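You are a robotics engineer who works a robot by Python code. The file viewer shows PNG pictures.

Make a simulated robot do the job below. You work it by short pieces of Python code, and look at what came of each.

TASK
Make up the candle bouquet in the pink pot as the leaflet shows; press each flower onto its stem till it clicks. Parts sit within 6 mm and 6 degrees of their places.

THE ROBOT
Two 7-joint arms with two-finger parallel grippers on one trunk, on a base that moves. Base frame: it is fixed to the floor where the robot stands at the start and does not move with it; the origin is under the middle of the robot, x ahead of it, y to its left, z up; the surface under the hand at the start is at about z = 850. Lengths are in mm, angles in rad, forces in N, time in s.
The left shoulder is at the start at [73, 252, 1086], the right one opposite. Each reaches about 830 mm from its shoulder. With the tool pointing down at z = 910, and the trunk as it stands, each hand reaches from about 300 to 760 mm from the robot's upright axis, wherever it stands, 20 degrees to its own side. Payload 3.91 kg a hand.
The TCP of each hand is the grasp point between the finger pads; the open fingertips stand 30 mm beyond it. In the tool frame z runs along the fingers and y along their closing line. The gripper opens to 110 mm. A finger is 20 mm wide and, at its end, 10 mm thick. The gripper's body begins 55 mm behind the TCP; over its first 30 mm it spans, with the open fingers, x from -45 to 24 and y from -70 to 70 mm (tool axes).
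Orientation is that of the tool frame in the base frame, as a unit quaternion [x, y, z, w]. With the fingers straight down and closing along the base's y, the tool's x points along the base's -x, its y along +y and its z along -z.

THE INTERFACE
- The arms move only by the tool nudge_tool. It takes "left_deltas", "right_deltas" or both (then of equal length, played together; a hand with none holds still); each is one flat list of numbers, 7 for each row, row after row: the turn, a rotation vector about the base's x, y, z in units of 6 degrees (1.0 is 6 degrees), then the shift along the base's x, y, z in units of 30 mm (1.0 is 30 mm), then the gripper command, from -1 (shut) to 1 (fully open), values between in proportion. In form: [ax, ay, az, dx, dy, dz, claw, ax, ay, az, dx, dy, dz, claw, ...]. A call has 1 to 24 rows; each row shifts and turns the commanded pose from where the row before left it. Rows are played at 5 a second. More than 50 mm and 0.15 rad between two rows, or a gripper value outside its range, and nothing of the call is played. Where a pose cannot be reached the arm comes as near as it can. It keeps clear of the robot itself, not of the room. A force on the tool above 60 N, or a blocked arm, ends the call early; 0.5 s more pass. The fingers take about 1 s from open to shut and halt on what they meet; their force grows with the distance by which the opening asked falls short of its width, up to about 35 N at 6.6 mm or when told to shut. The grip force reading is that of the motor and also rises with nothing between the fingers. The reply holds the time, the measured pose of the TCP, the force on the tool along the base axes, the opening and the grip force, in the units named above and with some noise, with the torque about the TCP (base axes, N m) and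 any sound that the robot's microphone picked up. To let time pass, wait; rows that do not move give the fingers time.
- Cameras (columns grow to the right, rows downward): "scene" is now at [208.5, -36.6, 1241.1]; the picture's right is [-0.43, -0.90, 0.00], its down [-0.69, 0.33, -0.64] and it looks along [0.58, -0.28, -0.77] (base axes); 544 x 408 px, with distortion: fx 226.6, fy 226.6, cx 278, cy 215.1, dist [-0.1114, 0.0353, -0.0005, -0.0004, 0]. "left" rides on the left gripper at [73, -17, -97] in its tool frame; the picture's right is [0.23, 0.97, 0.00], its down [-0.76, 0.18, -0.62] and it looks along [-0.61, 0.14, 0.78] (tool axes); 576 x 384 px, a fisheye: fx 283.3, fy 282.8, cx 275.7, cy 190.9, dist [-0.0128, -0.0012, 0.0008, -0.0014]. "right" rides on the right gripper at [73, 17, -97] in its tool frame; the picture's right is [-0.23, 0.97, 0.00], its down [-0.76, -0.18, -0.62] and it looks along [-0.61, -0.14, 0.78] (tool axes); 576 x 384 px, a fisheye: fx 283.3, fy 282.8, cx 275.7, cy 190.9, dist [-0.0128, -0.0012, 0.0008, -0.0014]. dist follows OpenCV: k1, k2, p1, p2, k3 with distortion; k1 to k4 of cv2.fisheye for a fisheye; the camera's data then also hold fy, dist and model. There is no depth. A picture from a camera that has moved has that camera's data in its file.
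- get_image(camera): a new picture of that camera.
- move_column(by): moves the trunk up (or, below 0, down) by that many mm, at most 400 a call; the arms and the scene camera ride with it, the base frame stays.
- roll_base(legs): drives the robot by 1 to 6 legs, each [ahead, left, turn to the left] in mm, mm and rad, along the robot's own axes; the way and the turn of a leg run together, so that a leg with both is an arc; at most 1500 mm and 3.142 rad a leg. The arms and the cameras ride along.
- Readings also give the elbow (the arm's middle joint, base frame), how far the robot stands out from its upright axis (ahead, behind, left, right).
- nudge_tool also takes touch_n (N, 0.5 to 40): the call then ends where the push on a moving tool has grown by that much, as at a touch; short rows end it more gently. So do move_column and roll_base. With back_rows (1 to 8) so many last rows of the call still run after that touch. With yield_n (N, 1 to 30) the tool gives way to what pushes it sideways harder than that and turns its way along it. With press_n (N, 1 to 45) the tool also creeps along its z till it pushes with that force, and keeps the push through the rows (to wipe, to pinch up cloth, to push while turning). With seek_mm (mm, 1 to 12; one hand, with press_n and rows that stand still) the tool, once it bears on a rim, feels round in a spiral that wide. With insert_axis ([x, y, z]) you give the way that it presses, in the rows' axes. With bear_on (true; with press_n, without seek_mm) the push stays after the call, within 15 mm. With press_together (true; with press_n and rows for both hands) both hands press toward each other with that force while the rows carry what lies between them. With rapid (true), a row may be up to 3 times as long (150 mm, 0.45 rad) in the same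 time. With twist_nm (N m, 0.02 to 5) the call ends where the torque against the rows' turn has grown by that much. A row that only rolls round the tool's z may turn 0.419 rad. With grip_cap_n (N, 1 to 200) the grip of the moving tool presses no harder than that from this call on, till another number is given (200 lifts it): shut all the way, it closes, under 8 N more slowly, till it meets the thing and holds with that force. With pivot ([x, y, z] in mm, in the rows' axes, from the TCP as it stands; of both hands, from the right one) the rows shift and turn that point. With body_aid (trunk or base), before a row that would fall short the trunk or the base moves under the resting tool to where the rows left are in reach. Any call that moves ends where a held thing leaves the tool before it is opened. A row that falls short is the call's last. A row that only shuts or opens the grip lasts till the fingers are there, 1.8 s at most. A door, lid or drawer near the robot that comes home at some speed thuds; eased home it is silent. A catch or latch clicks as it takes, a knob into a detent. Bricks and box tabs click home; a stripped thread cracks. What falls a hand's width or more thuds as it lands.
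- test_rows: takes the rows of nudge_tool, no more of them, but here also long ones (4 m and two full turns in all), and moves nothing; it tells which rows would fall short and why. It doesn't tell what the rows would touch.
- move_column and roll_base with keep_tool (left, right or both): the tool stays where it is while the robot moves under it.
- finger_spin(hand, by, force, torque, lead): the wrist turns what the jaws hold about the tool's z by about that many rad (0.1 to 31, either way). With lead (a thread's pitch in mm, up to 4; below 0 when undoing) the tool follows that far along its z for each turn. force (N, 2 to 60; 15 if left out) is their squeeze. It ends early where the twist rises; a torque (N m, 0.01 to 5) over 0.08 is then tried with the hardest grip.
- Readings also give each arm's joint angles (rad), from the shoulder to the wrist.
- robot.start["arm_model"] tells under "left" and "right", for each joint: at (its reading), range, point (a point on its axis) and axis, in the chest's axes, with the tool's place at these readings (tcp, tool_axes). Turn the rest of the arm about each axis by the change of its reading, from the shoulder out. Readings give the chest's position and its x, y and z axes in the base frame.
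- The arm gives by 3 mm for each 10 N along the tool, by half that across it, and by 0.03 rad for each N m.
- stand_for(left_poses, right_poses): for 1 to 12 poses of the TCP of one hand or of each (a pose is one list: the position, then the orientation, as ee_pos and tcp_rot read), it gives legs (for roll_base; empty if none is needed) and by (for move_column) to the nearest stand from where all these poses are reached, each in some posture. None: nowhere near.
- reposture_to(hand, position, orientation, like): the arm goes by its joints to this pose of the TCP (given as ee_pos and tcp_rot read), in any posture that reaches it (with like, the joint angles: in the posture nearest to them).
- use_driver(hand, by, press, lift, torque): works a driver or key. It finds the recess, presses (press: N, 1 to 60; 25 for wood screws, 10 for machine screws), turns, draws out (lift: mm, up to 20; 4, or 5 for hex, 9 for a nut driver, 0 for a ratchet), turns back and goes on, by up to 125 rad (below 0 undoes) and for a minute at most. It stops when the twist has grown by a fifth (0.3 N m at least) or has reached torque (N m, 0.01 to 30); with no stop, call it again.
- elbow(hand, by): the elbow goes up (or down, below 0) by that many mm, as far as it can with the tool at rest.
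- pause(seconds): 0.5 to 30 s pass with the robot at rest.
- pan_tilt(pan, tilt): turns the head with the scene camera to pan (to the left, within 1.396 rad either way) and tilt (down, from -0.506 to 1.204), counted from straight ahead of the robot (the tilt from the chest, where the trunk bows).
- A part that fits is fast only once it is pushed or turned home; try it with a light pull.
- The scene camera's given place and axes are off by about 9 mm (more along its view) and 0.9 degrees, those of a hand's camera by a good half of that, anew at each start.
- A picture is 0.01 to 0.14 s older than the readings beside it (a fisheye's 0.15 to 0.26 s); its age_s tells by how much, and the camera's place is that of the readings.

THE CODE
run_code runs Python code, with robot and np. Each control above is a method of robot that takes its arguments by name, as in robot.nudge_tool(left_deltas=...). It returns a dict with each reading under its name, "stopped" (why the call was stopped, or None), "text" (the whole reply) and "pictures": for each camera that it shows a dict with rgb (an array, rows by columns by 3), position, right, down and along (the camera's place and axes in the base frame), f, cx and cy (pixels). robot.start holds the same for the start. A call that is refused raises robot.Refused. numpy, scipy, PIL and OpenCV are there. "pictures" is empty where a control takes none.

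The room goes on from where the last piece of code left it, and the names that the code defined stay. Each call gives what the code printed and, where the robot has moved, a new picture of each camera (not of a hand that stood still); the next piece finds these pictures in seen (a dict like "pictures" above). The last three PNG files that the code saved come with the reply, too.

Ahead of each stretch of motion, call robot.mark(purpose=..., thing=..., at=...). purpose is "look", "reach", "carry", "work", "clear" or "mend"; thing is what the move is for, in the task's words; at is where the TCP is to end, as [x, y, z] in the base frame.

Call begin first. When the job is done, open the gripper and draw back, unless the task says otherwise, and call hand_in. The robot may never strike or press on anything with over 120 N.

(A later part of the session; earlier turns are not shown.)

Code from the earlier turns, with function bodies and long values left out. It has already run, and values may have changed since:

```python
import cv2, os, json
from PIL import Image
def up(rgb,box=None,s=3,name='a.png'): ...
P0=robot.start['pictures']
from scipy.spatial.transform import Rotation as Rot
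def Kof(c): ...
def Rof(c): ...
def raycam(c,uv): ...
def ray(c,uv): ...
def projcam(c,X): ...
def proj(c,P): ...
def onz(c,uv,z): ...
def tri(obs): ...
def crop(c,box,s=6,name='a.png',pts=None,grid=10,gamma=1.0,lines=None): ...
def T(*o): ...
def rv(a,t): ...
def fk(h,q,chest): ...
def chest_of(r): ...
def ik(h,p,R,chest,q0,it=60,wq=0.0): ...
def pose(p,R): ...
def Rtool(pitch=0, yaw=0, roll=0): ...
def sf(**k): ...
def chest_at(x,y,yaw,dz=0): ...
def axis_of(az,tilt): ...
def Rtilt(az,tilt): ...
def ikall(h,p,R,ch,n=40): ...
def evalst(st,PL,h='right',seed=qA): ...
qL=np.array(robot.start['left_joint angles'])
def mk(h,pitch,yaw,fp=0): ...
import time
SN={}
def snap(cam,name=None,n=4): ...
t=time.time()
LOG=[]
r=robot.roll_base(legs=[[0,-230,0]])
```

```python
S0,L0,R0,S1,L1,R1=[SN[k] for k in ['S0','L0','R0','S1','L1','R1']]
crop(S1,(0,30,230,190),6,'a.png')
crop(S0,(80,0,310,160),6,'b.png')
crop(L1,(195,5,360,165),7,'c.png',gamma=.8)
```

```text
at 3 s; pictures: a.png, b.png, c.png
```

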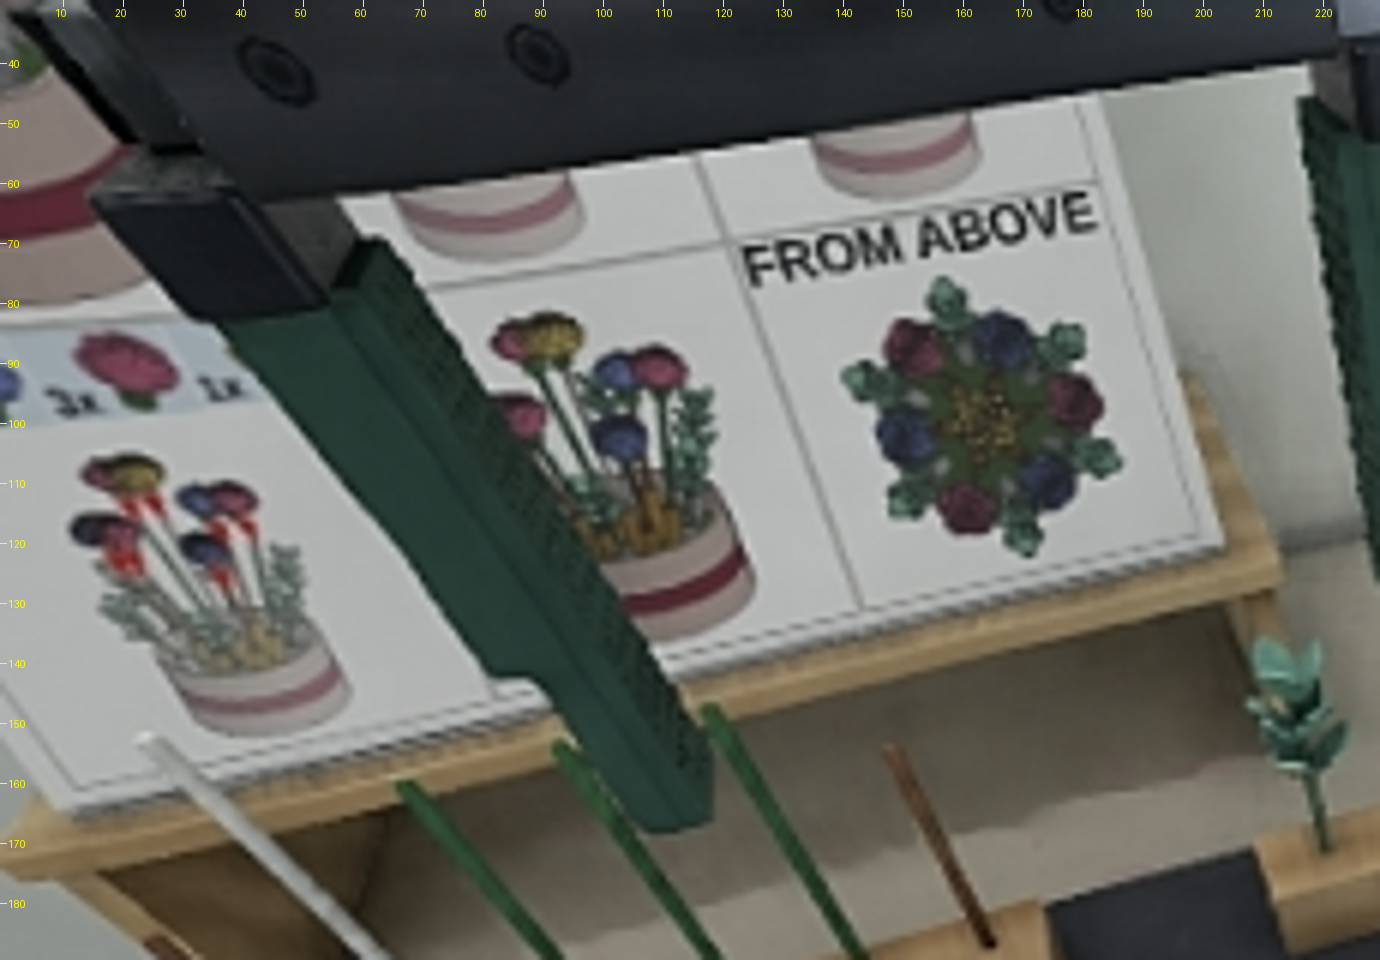

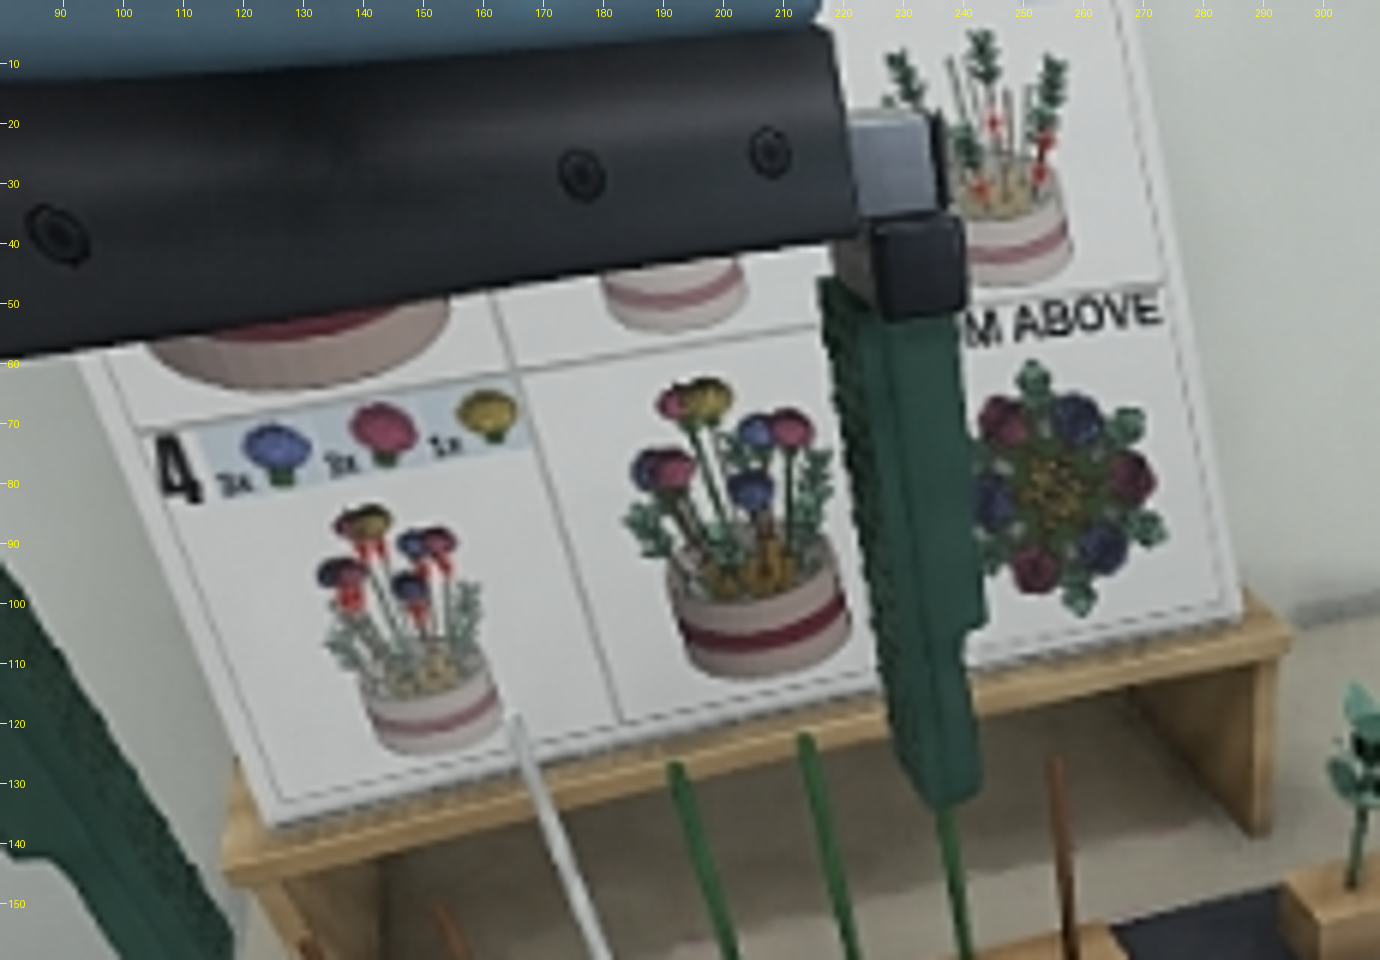

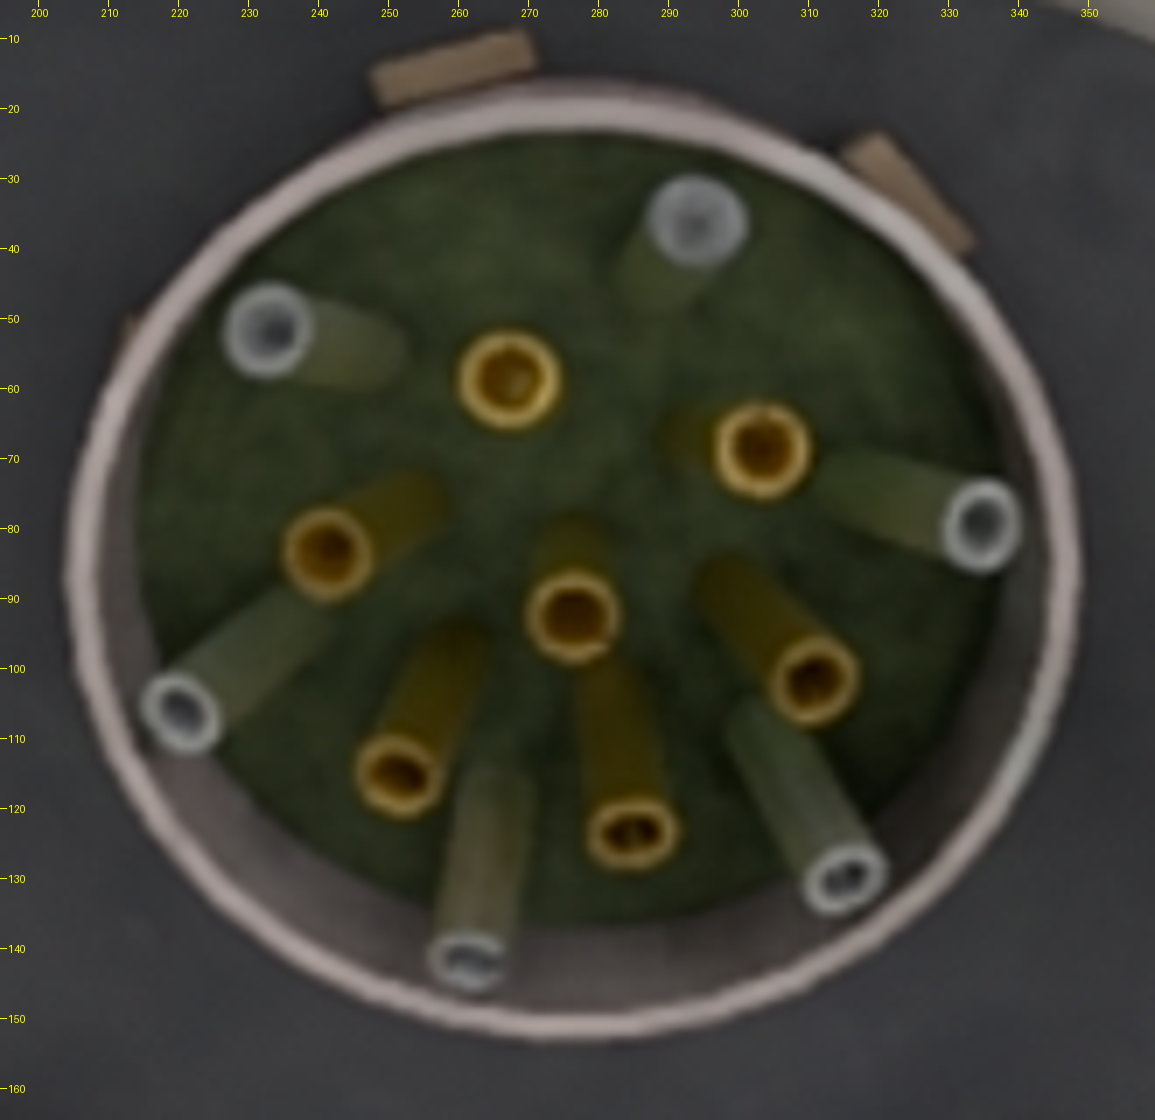

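```python
for n,a,b in [('BR',(286.5,103),(203.5,120.5)),('BL',(125,137),(11,165)),('midR',(273.3,46.3),(182.5,59.8)),('mid1b',(183,120),(82,145.7)),('whitetop',(165,119),(24,152.5)),('g4',(191.8,127),(66.5,160.3)),('g5',(213.5,122),(92.5,153.7)),('b7',(255.3,125.8),(147.7,154))]:
    print(n,*T((S0,a),(S1,b)))
CUR={}; 
def upd(r):
    LOG.append(r)
    global LAST; LAST=r
    return r
LAST=LOG[-1]
def meas(h,r=None):
    r=r or LAST
    return np.array(r[h+'_ee_pos'],float),Rot.from_quat(r[h+'_tcp_rot']).as_matrix()
# commanded pose book-keeping
CMD={h:list(meas(h))+[1.0] for h in ['left','right']}
CMD['left'][0]=np.array([431.6,-250.2,1145.2]); CMD['right'][0]=np.array([325.6,-511.7,1200.3])
def gripcmd(w): return float(np.clip(w/55.-1,-1,1))
def path_rows(h,wps,vmax=40,wmax=0.13,ease=True,start=None,n=None,blend=0.0):
    """wps: list of (p,R,grip). Rows along the polyline (corners rounded by blend), eased at both ends."""
    p0,R0,g0=start or CMD[h]
    P=[np.array(p0,float)];Rs=[R0];G=[g0]
    for p,R,g in wps:
        P.append(np.array(p,float) if p is not None else P[-1]); Rs.append(R if R is not None else Rs[-1]); G.append(G[-1] if g is None else g)
    cost=[max(np.linalg.norm(P[i+1]-P[i])/vmax,np.linalg.norm(Rot.from_matrix(Rs[i+1]@Rs[i].T).as_rotvec())/wmax,1e-3) for i in range(len(wps))]
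    S=np.r_[0,np.cumsum(cost)]
    def at(s):
        s=np.clip(s,0,S[-1]); i=min(np.searchsorted(S,s,side='right')-1,len(wps)-1); u=(s-S[i])/cost[i]
        return P[i]+u*(P[i+1]-P[i]),Rot.from_rotvec(u*Rot.from_matrix(Rs[i+1]@Rs[i].T).as_rotvec()).as_matrix()@Rs[i],G[i]+u*(G[i+1]-G[i])
    if n is None: n=max(1,int(np.ceil(S[-1]+(1.0 if ease and S[-1]>1 else 0)-1e-6)))
    w=np.ones(n)
    if ease and n>=3: w[0]=w[-1]=.5
    ss=np.cumsum(w)/w.sum()*S[-1]
    out=[]
    for s in ss:
        p,R,g=at(s)
        b=min(blend,s,S[-1]-s)
        if b>0: p=np.mean([at(s+d)[0] for d in np.linspace(-b,b,7)],0)
        out.append((p,R,g))
    return out
def to_deltas(h,poses,start=None):
    p,R,g=start or CMD[h]; rows=[]
    for pp,RR,gg in poses:
        rows+=list(np.degrees(Rot.from_matrix(RR@R.T).as_rotvec())/6)+list((pp-p)/30)+[gg]; p,R=pp,RR
    return [float(x) for x in rows]
def show(r,hs=('left','right')):
    print('t',r['time'],'stopped:',r['stopped'])
    for h in hs:
        p,R=meas(h,r)
        print(h,'pos',p,'cmd-err',p-CMD[h][0],'rot err',np.degrees(Rot.from_matrix(R@CMD[h][1].T).as_rotvec()),'F',r[h+'_wrist_force'],'M',r[h+'_moment'],'w',r[h+'_grip_width'],'gf',r[h+'_finger_force'],'q',r[h+'_joint angles'])
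    known=('left_','right_','time','trunk','robot x','stands','chest','head')
    for l in r['text'].split('\n'):
        if not l.startswith(known): print('  >>',l)
def play(left=None,right=None,test=False,**kw):
    a={}; hs=[]
    n=max(len(left or []),len(right or []))
    for h,ps in (('left',left),('right',right)):
        if ps:
            ps=list(ps)+[ps[-1]]*(n-len(ps)); a[h+'_deltas']=to_deltas(h,ps); hs.append((h,ps))
    if test: 
        t=robot.test_rows(**a); print(t['text']); return t
    r=upd(robot.nudge_tool(**a,**kw))
    for h,ps in hs: CMD[h]=[np.array(ps[-1][0]),ps[-1][1],ps[-1][2]]
    show(r,[h for h,_ in hs]); return r
CAMT={'left':np.array([73,-17,-97.]),'right':np.array([73,17,-97.])}
CAMR={h:meas(h,robot.start)[1].T@Rof(P0[h]) for h in ['left','right']}
def vcam(h,p,R):
    c={k:v for k,v in P0[h].items() if k!='rgb'}; Rc=R@CAMR[h]
    c.update(position=np.array(p)+R@CAMT[h],right=Rc[:,0],down=Rc[:,1],along=Rc[:,2]); return c
print(CAMR)
```

```text
BR [ 763.8  -327.28  971.42] [0.27 0.3 ]
BL [780.56  88.93 971.04] [0.28 0.36]
midR [ 832.76 -321.15 1093.97] [0.34 0.39]
mid1b [776.98 -50.82 979.02] [0.15 0.17]
whitetop [ 655.92  -16.98 1045.03] [0.02 0.02]
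g4 [ 654.78  -60.   1017.01] [0.3  0.36]
g5 [ 653.12 -104.07 1017.42] [0.26 0.3 ]
b7 [ 650.21 -191.85  988.74] [0.19 0.21]
{'left': array([[ 0.23, -0.76, -0.61],
       [ 0.97,  0.18,  0.14],
       [ 0.  , -0.62,  0.78]]), 'right': array([[-0.23, -0.76, -0.61],
       [ 0.97, -0.18, -0.14],
       [ 0.  , -0.62,  0.78]])}
at 3 s; pictures: none, as the robot has not moved
```

```python
BR=np.array([770,-328,968.]); BL=np.array([787,89,968.]); UP=np.array([69,0,123.])
def leaf_lines():
    L=[]
    for v in [0,1,2,2.2]: L.append([BL+(BR-BL)*u+UP*v for u in np.linspace(0,1,12)])
    for u in [0,1/3,2/3,1]: L.append([BL+(BR-BL)*u+UP*v for v in np.linspace(0,2,12)])
    return L
ims=[]
CH=chest_of(LAST)
for p,R in [([610,-60,1190],Rtool(55,-20)),([600,-50,1170],Rtool(62,-20)),([580,-50,1150],Rtool(55,-20)),([620,-40,1180],Rtool(50,-25))]:
    c=vcam('left',p,R); print(c['position'],ik('left',np.array(p,float),R,CH,qL,wq=.1))
    ims.append(np.array(crop(L1,(0,0,576,384),1.3,None,grid=0,lines=[proj(c,l) for l in leaf_lines()])))
Image.fromarray(np.vstack([np.hstack(ims[:2]),np.hstack(ims[2:])])).save('a.png')
```

```text
[ 490.17  -34.48 1185.84] (array([ 2.25,  0.72, -1.08,  1.8 ,  1.17, -1.39,  0.7 ]), np.float64(4.048602964729904e-06), np.float64(2.5426625074130085e-06))
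[ 481.5   -24.96 1151.08] (array([ 2.15,  0.82, -1.06,  1.96,  1.04, -1.28,  0.78]), np.float64(3.620741843694753e-06), np.float64(2.1893963203168165e-06))
[ 460.17  -24.48 1145.84] (array([ 2.18,  0.83, -1.1 ,  1.99,  1.14, -1.36,  0.79]), np.float64(4.286541584995245e-06), np.float64(2.5767486178348385e-06))
[ 502.94   -4.17 1186.43] (array([ 2.23,  0.74, -1.06,  1.7 ,  1.3 , -1.39,  0.51]), np.float64(0.001966107228167722), np.float64(0.0012324197722433433))
at 3 s; pictures: a.png
```

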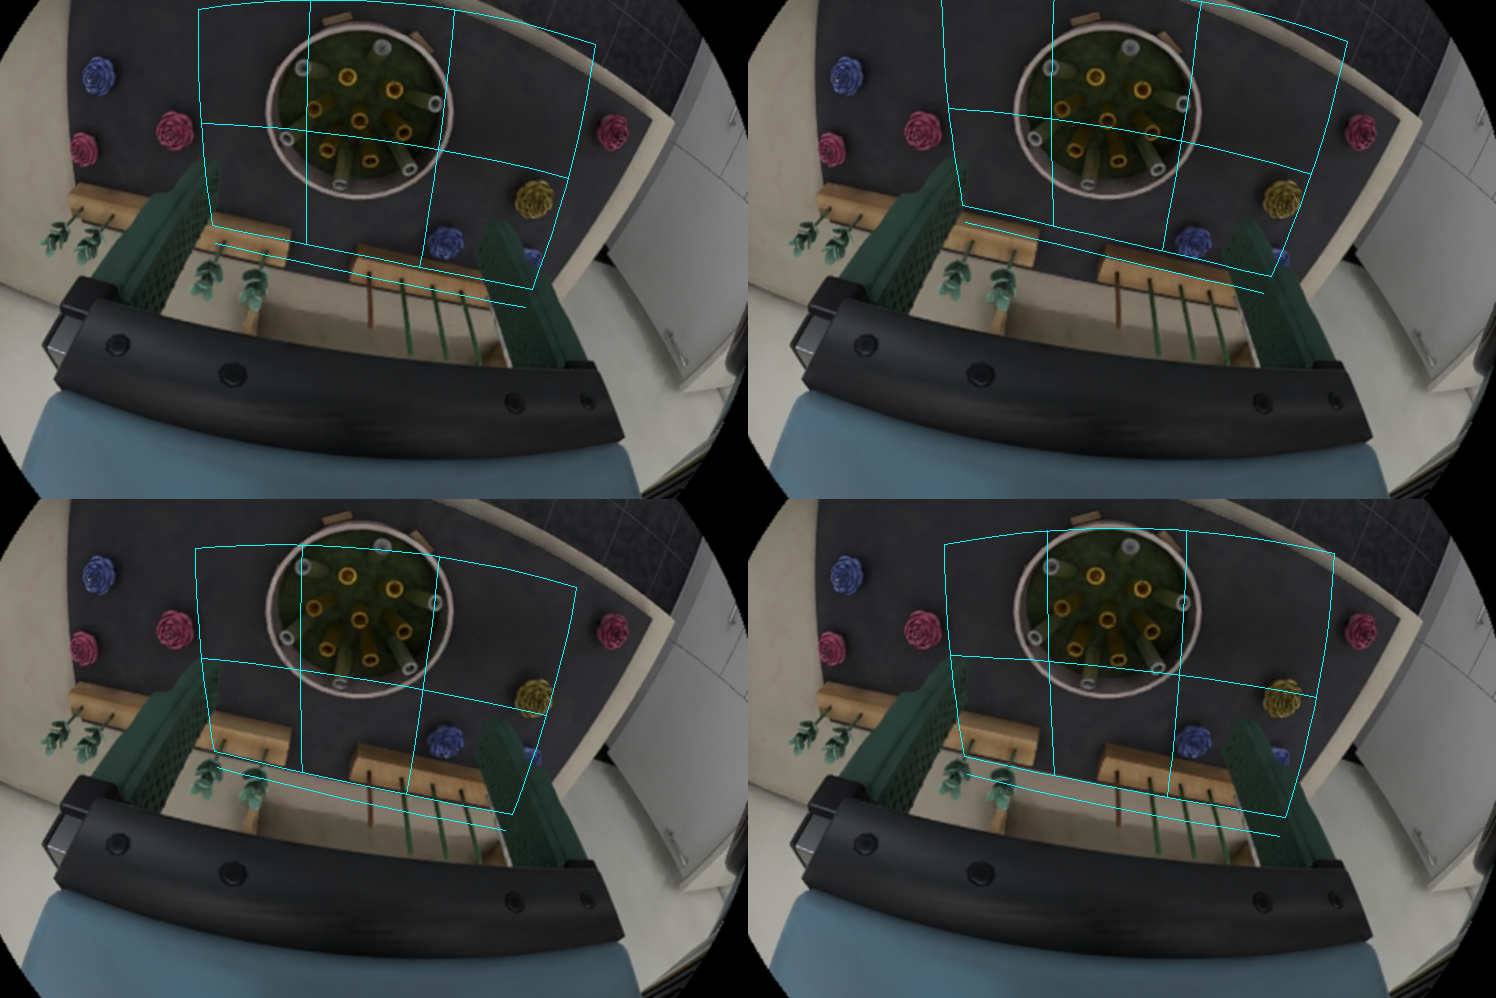

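```python
tgt=(np.array([625,-50,1180.]),Rtool(53,-21),1.0)
ps=path_rows('left',[tgt]); print(len(ps))
play(left=ps,test=True)
robot.mark(purpose="look",thing="leaflet, on the way to the stems",at=[625,-50,1180])
r=play(left=ps)
L2=snap('left','L2',6); S2=snap('scene','S2')
up(np.rot90(L2['rgb'][0:260,120:480],2),None,4,'a.png')
```

```text
9
every row is in reach
t 5.0 stopped: None
left pos [ 625.2  -52.9 1183.1] cmd-err [ 0.2 -2.9  3.1] rot err [-0.03  0.24 -0.02] F [0.4, -0.1, -0.7] M [-0.02, 0.02, 0.0] w 109.9 gf 0.0 q [2.349, 0.749, -1.25, 1.724, 1.276, -1.276, 0.66]
  >> left joints allow a turn about the tool's z of: [3.665, -2.443]
at 5 s; pictures: scene, left, a.png
```

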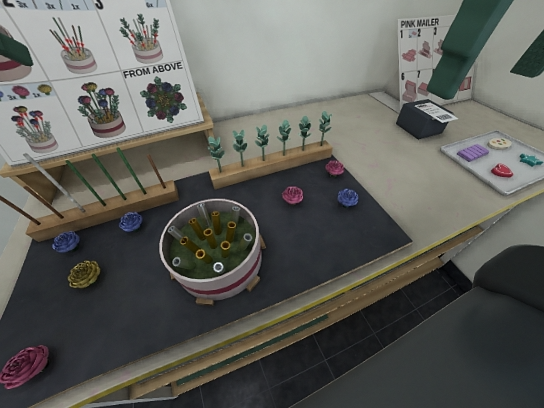

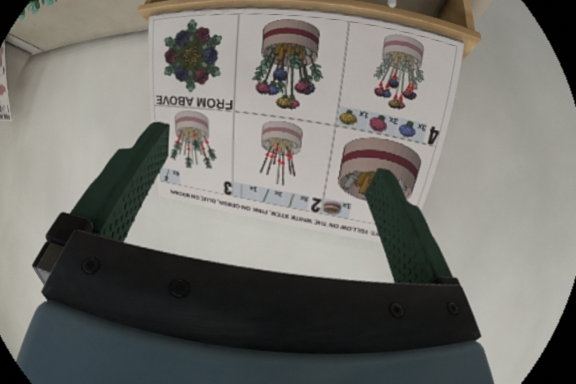

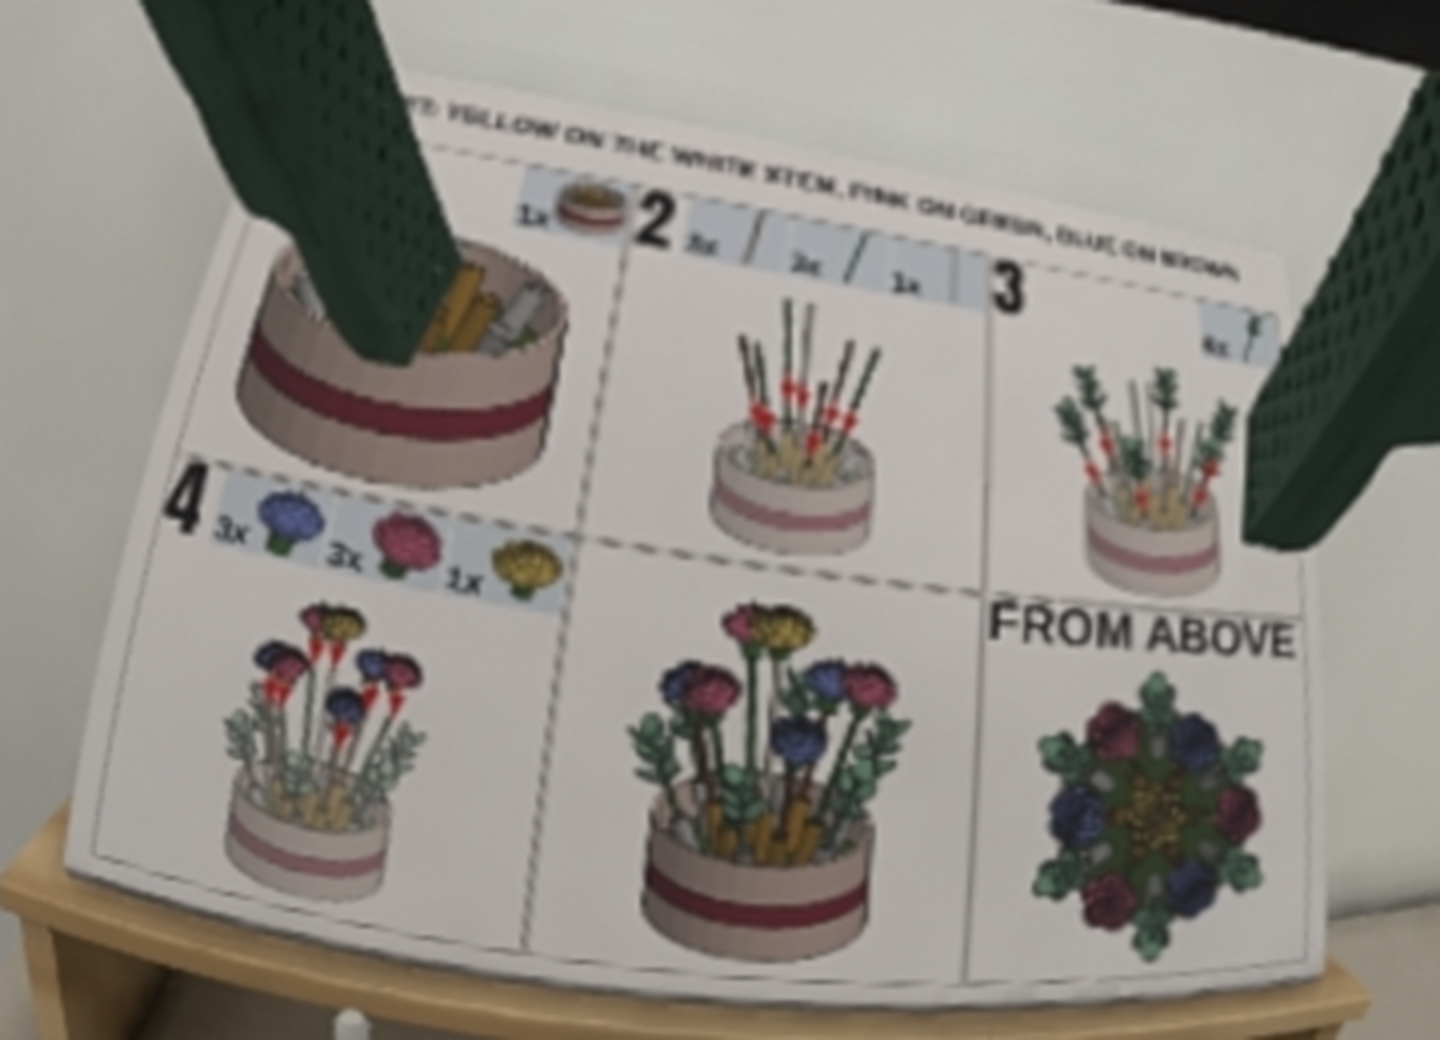

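```python
def rectify(c,O,U,V,nu,nv):
    u,v=np.meshgrid(np.linspace(0,1,nu),np.linspace(0,1,nv))
    P=O+u[...,None]*U+v[...,None]*V
    uv=proj(c,P.reshape(-1,3)).reshape(nv,nu,2).astype(np.float32)
    return cv2.remap(np.asarray(c['rgb'],np.float32),uv[...,0],uv[...,1],cv2.INTER_LANCZOS4)
im=rectify(L2,BL+UP*2.4+[0,25,0],BR-BL+[0,-50,0],-UP*2.5,1560,1180)
im=im+0.9*(im-cv2.GaussianBlur(im,(0,0),4))
Image.fromarray((im*1.25).clip(0,255).astype(np.uint8)).save('a.png')
im=rectify(S2,BL+UP*2.4+[0,25,0],BR-BL+[0,-50,0],-UP*2.5,1170,885)
Image.fromarray((im*1.1).clip(0,255).astype(np.uint8)).save('b.png')
```

```text
at 5 s; pictures: a.png, b.png
```

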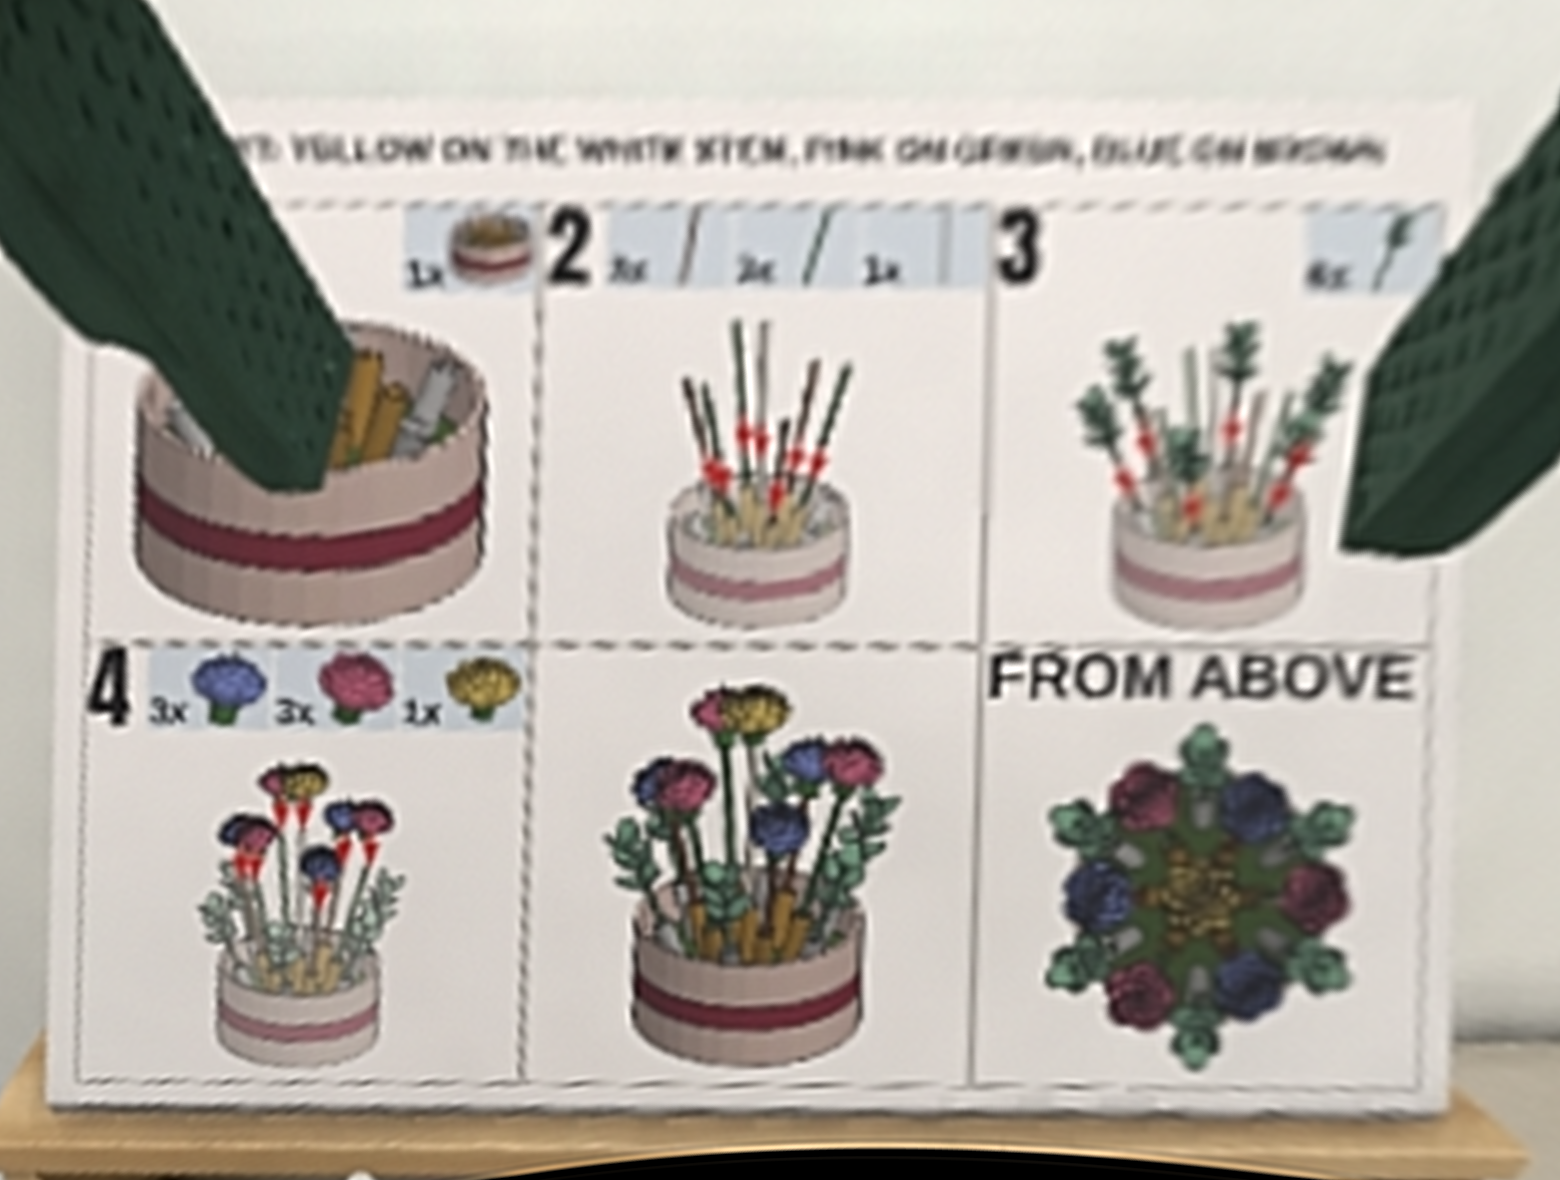

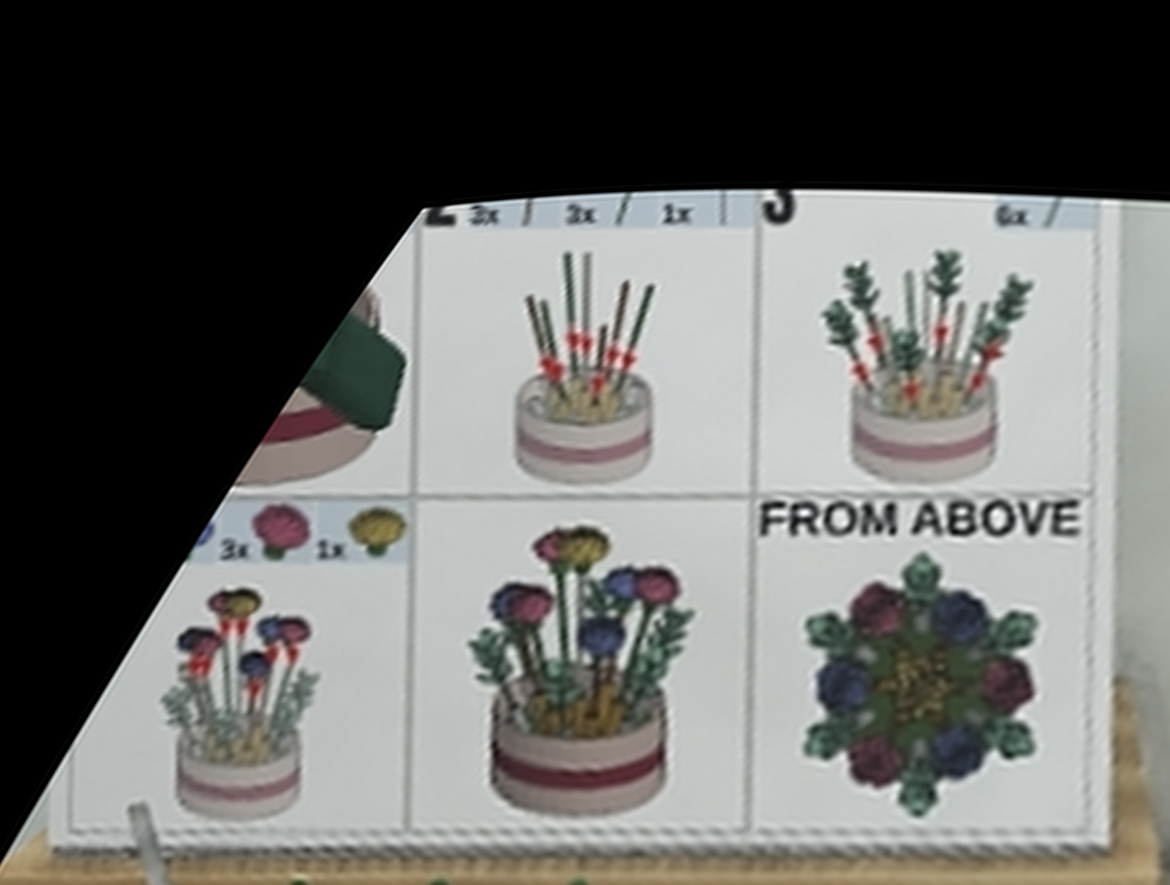

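```python
def tcam(h):
    return vcam(h,[0,0,0],np.eye(3))
def finger_lines(c,w,zt=30):
    L=[]
    for s in [-1,1]:
        y0=s*w/2; y1=s*(w/2+10)
        L.append(proj(c,[[10,y0,-50],[10,y0,0],[10,y0,zt],[-10,y0,zt],[-10,y0,0],[-10,y0,-50]]))
        L.append(proj(c,[[10,y0,zt],[10,y1,zt],[10,y1,0]]))
    return L
c=tcam('left')
a=crop(L2,(90,105,200,250),7,None,gamma=.55,lines=finger_lines(c,110)); b=crop(L1,(350,155,460,300),7,None,gamma=.55,lines=finger_lines(c,110))
Image.fromarray(np.hstack([np.array(a),np.array(b)])).save('a.png')
a=crop(L0,(90,105,200,250),7,None,gamma=.55); b=crop(L2,(350,155,460,300),7,None,gamma=.55)
Image.fromarray(np.hstack([np.array(a),np.array(b)])).save('b.png')
c=tcam('right')
a=crop(R1,(90,140,200,285),7,None,gamma=.6,lines=finger_lines(c,110)); b=crop(R0,(365,100,475,245),7,None,gamma=.6,lines=finger_lines(c,110))
Image.fromarray(np.hstack([np.array(a),np.array(b)])).save('c.png')
```

```text
at 5 s; pictures: a.png, b.png, c.png
```

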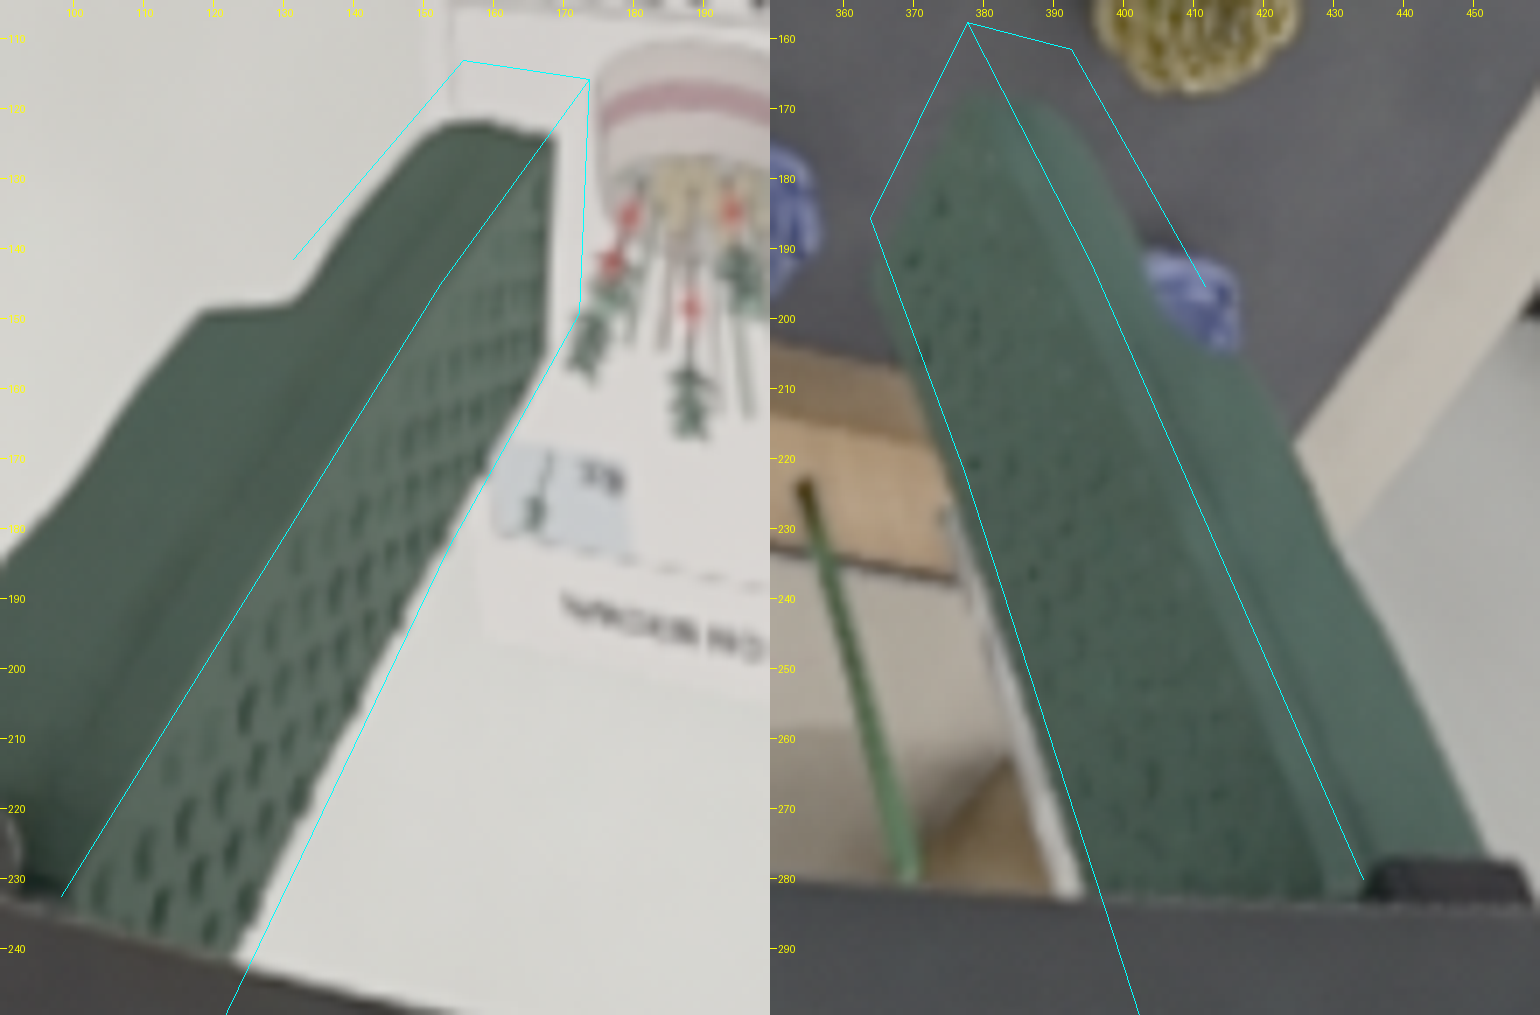

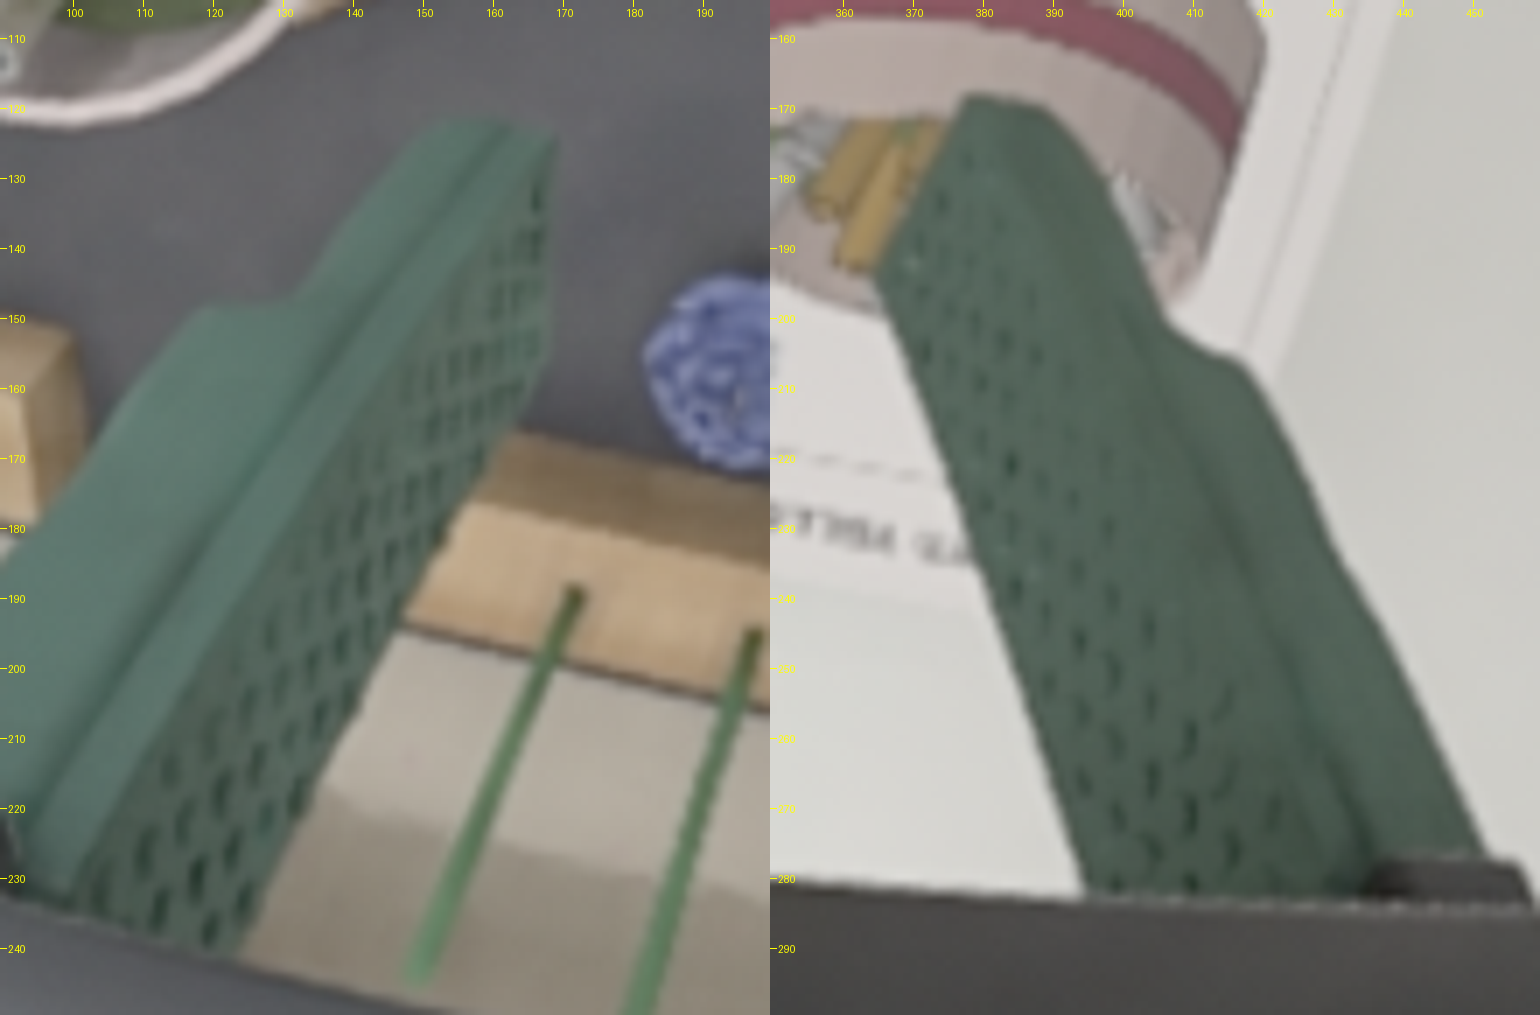

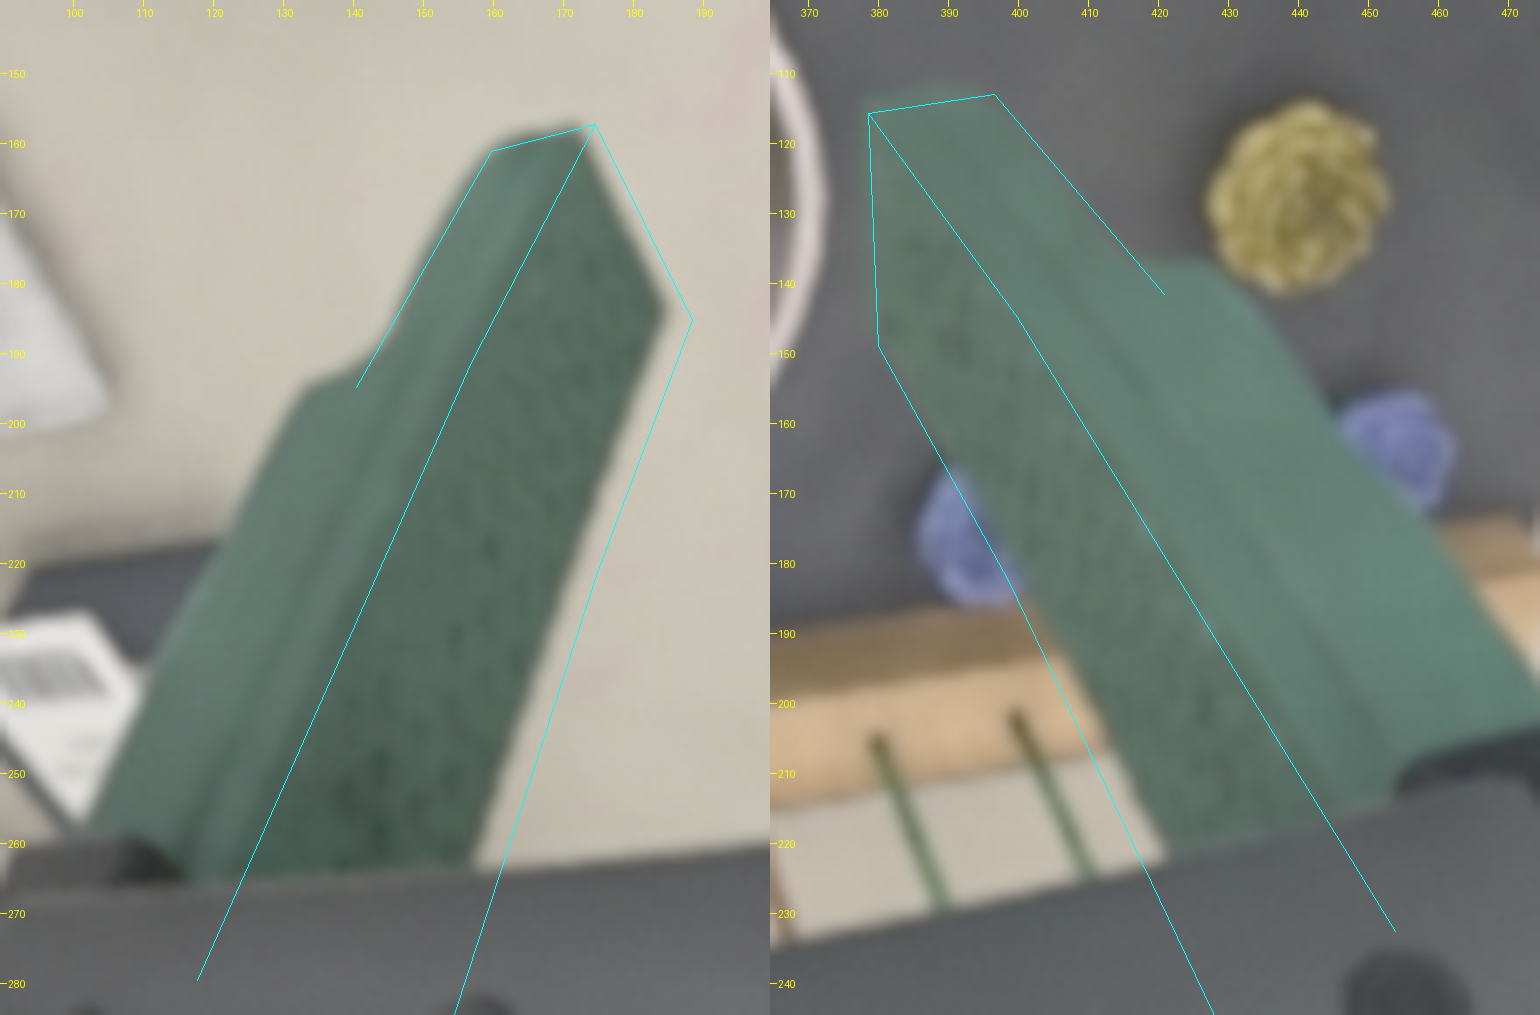

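```python
print(LAST['text'])
p,R,_,_=fk('left',LAST['left_joint angles'],chest_of(LAST)); print(p,np.degrees(Rot.from_matrix(R@CMD['left'][1].T).as_rotvec()))
print(L2['position'],vcam('left',*meas('left'))['position'],vcam('left',*CMD['left'][:2])['position'],S2['position'],S1['position'])
crop(S2,(150,190,275,310),9,'a.png',gamma=.8)
crop(R1,(385,45,505,165),9,'b.png',gamma=.8)
crop(S2,(0,140,200,260),7,'c.png',gamma=.8)
```

```text
time: 5.0
left_ee_pos: [625.2, -52.9, 1183.1]
left_tcp_rot: [0.163, 0.881, -0.082, 0.437]
left_wrist_force: [0.4, -0.1, -0.7]
left_moment: [-0.02, 0.02, 0.0]
left_grip_width: 109.9
left_finger_force: 0.0
left_joint angles: [2.349, 0.749, -1.25, 1.724, 1.276, -1.276, 0.66]
left_elbow: [325.9, 226.4, 1159.8]
right_ee_pos: [325.0, -513.3, 1200.2]
right_tcp_rot: [0.002, 1.0, 0.0, 0.0]
right_wrist_force: [-1.3, -0.4, -0.3]
right_moment: [0.01, 0.02, 0.03]
right_grip_width: 110.1
right_finger_force: 0.2
right_joint angles: [0.538, 2.332, 0.665, 2.0, 2.531, -1.689, 0.766]
right_elbow: [96.1, -708.7, 1327.4]
left joints allow a turn about the tool's z of: [3.665, -2.443]
trunk travel left (down, up): [-350.0, 164.0]
robot x, y, heading: [-0.2, -225.4, -0.003]
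stands out: [676.0, 306.0, 533.0, 561.0]
chest position: [55.1, -229.4, 1096.3]
chest axes: [[0.8598, -0.0025, -0.5107], [0.003, 1.0, 0.0001], [0.5107, -0.0016, 0.8598]]
head pan, tilt: [-0.445, 0.878]
[ 625.3   -53.2  1182.74] [-0.12  0.2   0.13]
[ 506.6  -26.  1184.5] [ 505.78  -25.22 1183.66] [ 505.57  -22.36 1180.08] [ 207.9 -265.7 1241.6] [ 208.1 -264.7 1241.2]
at 5 s; pictures: a.png, b.png, c.png
```

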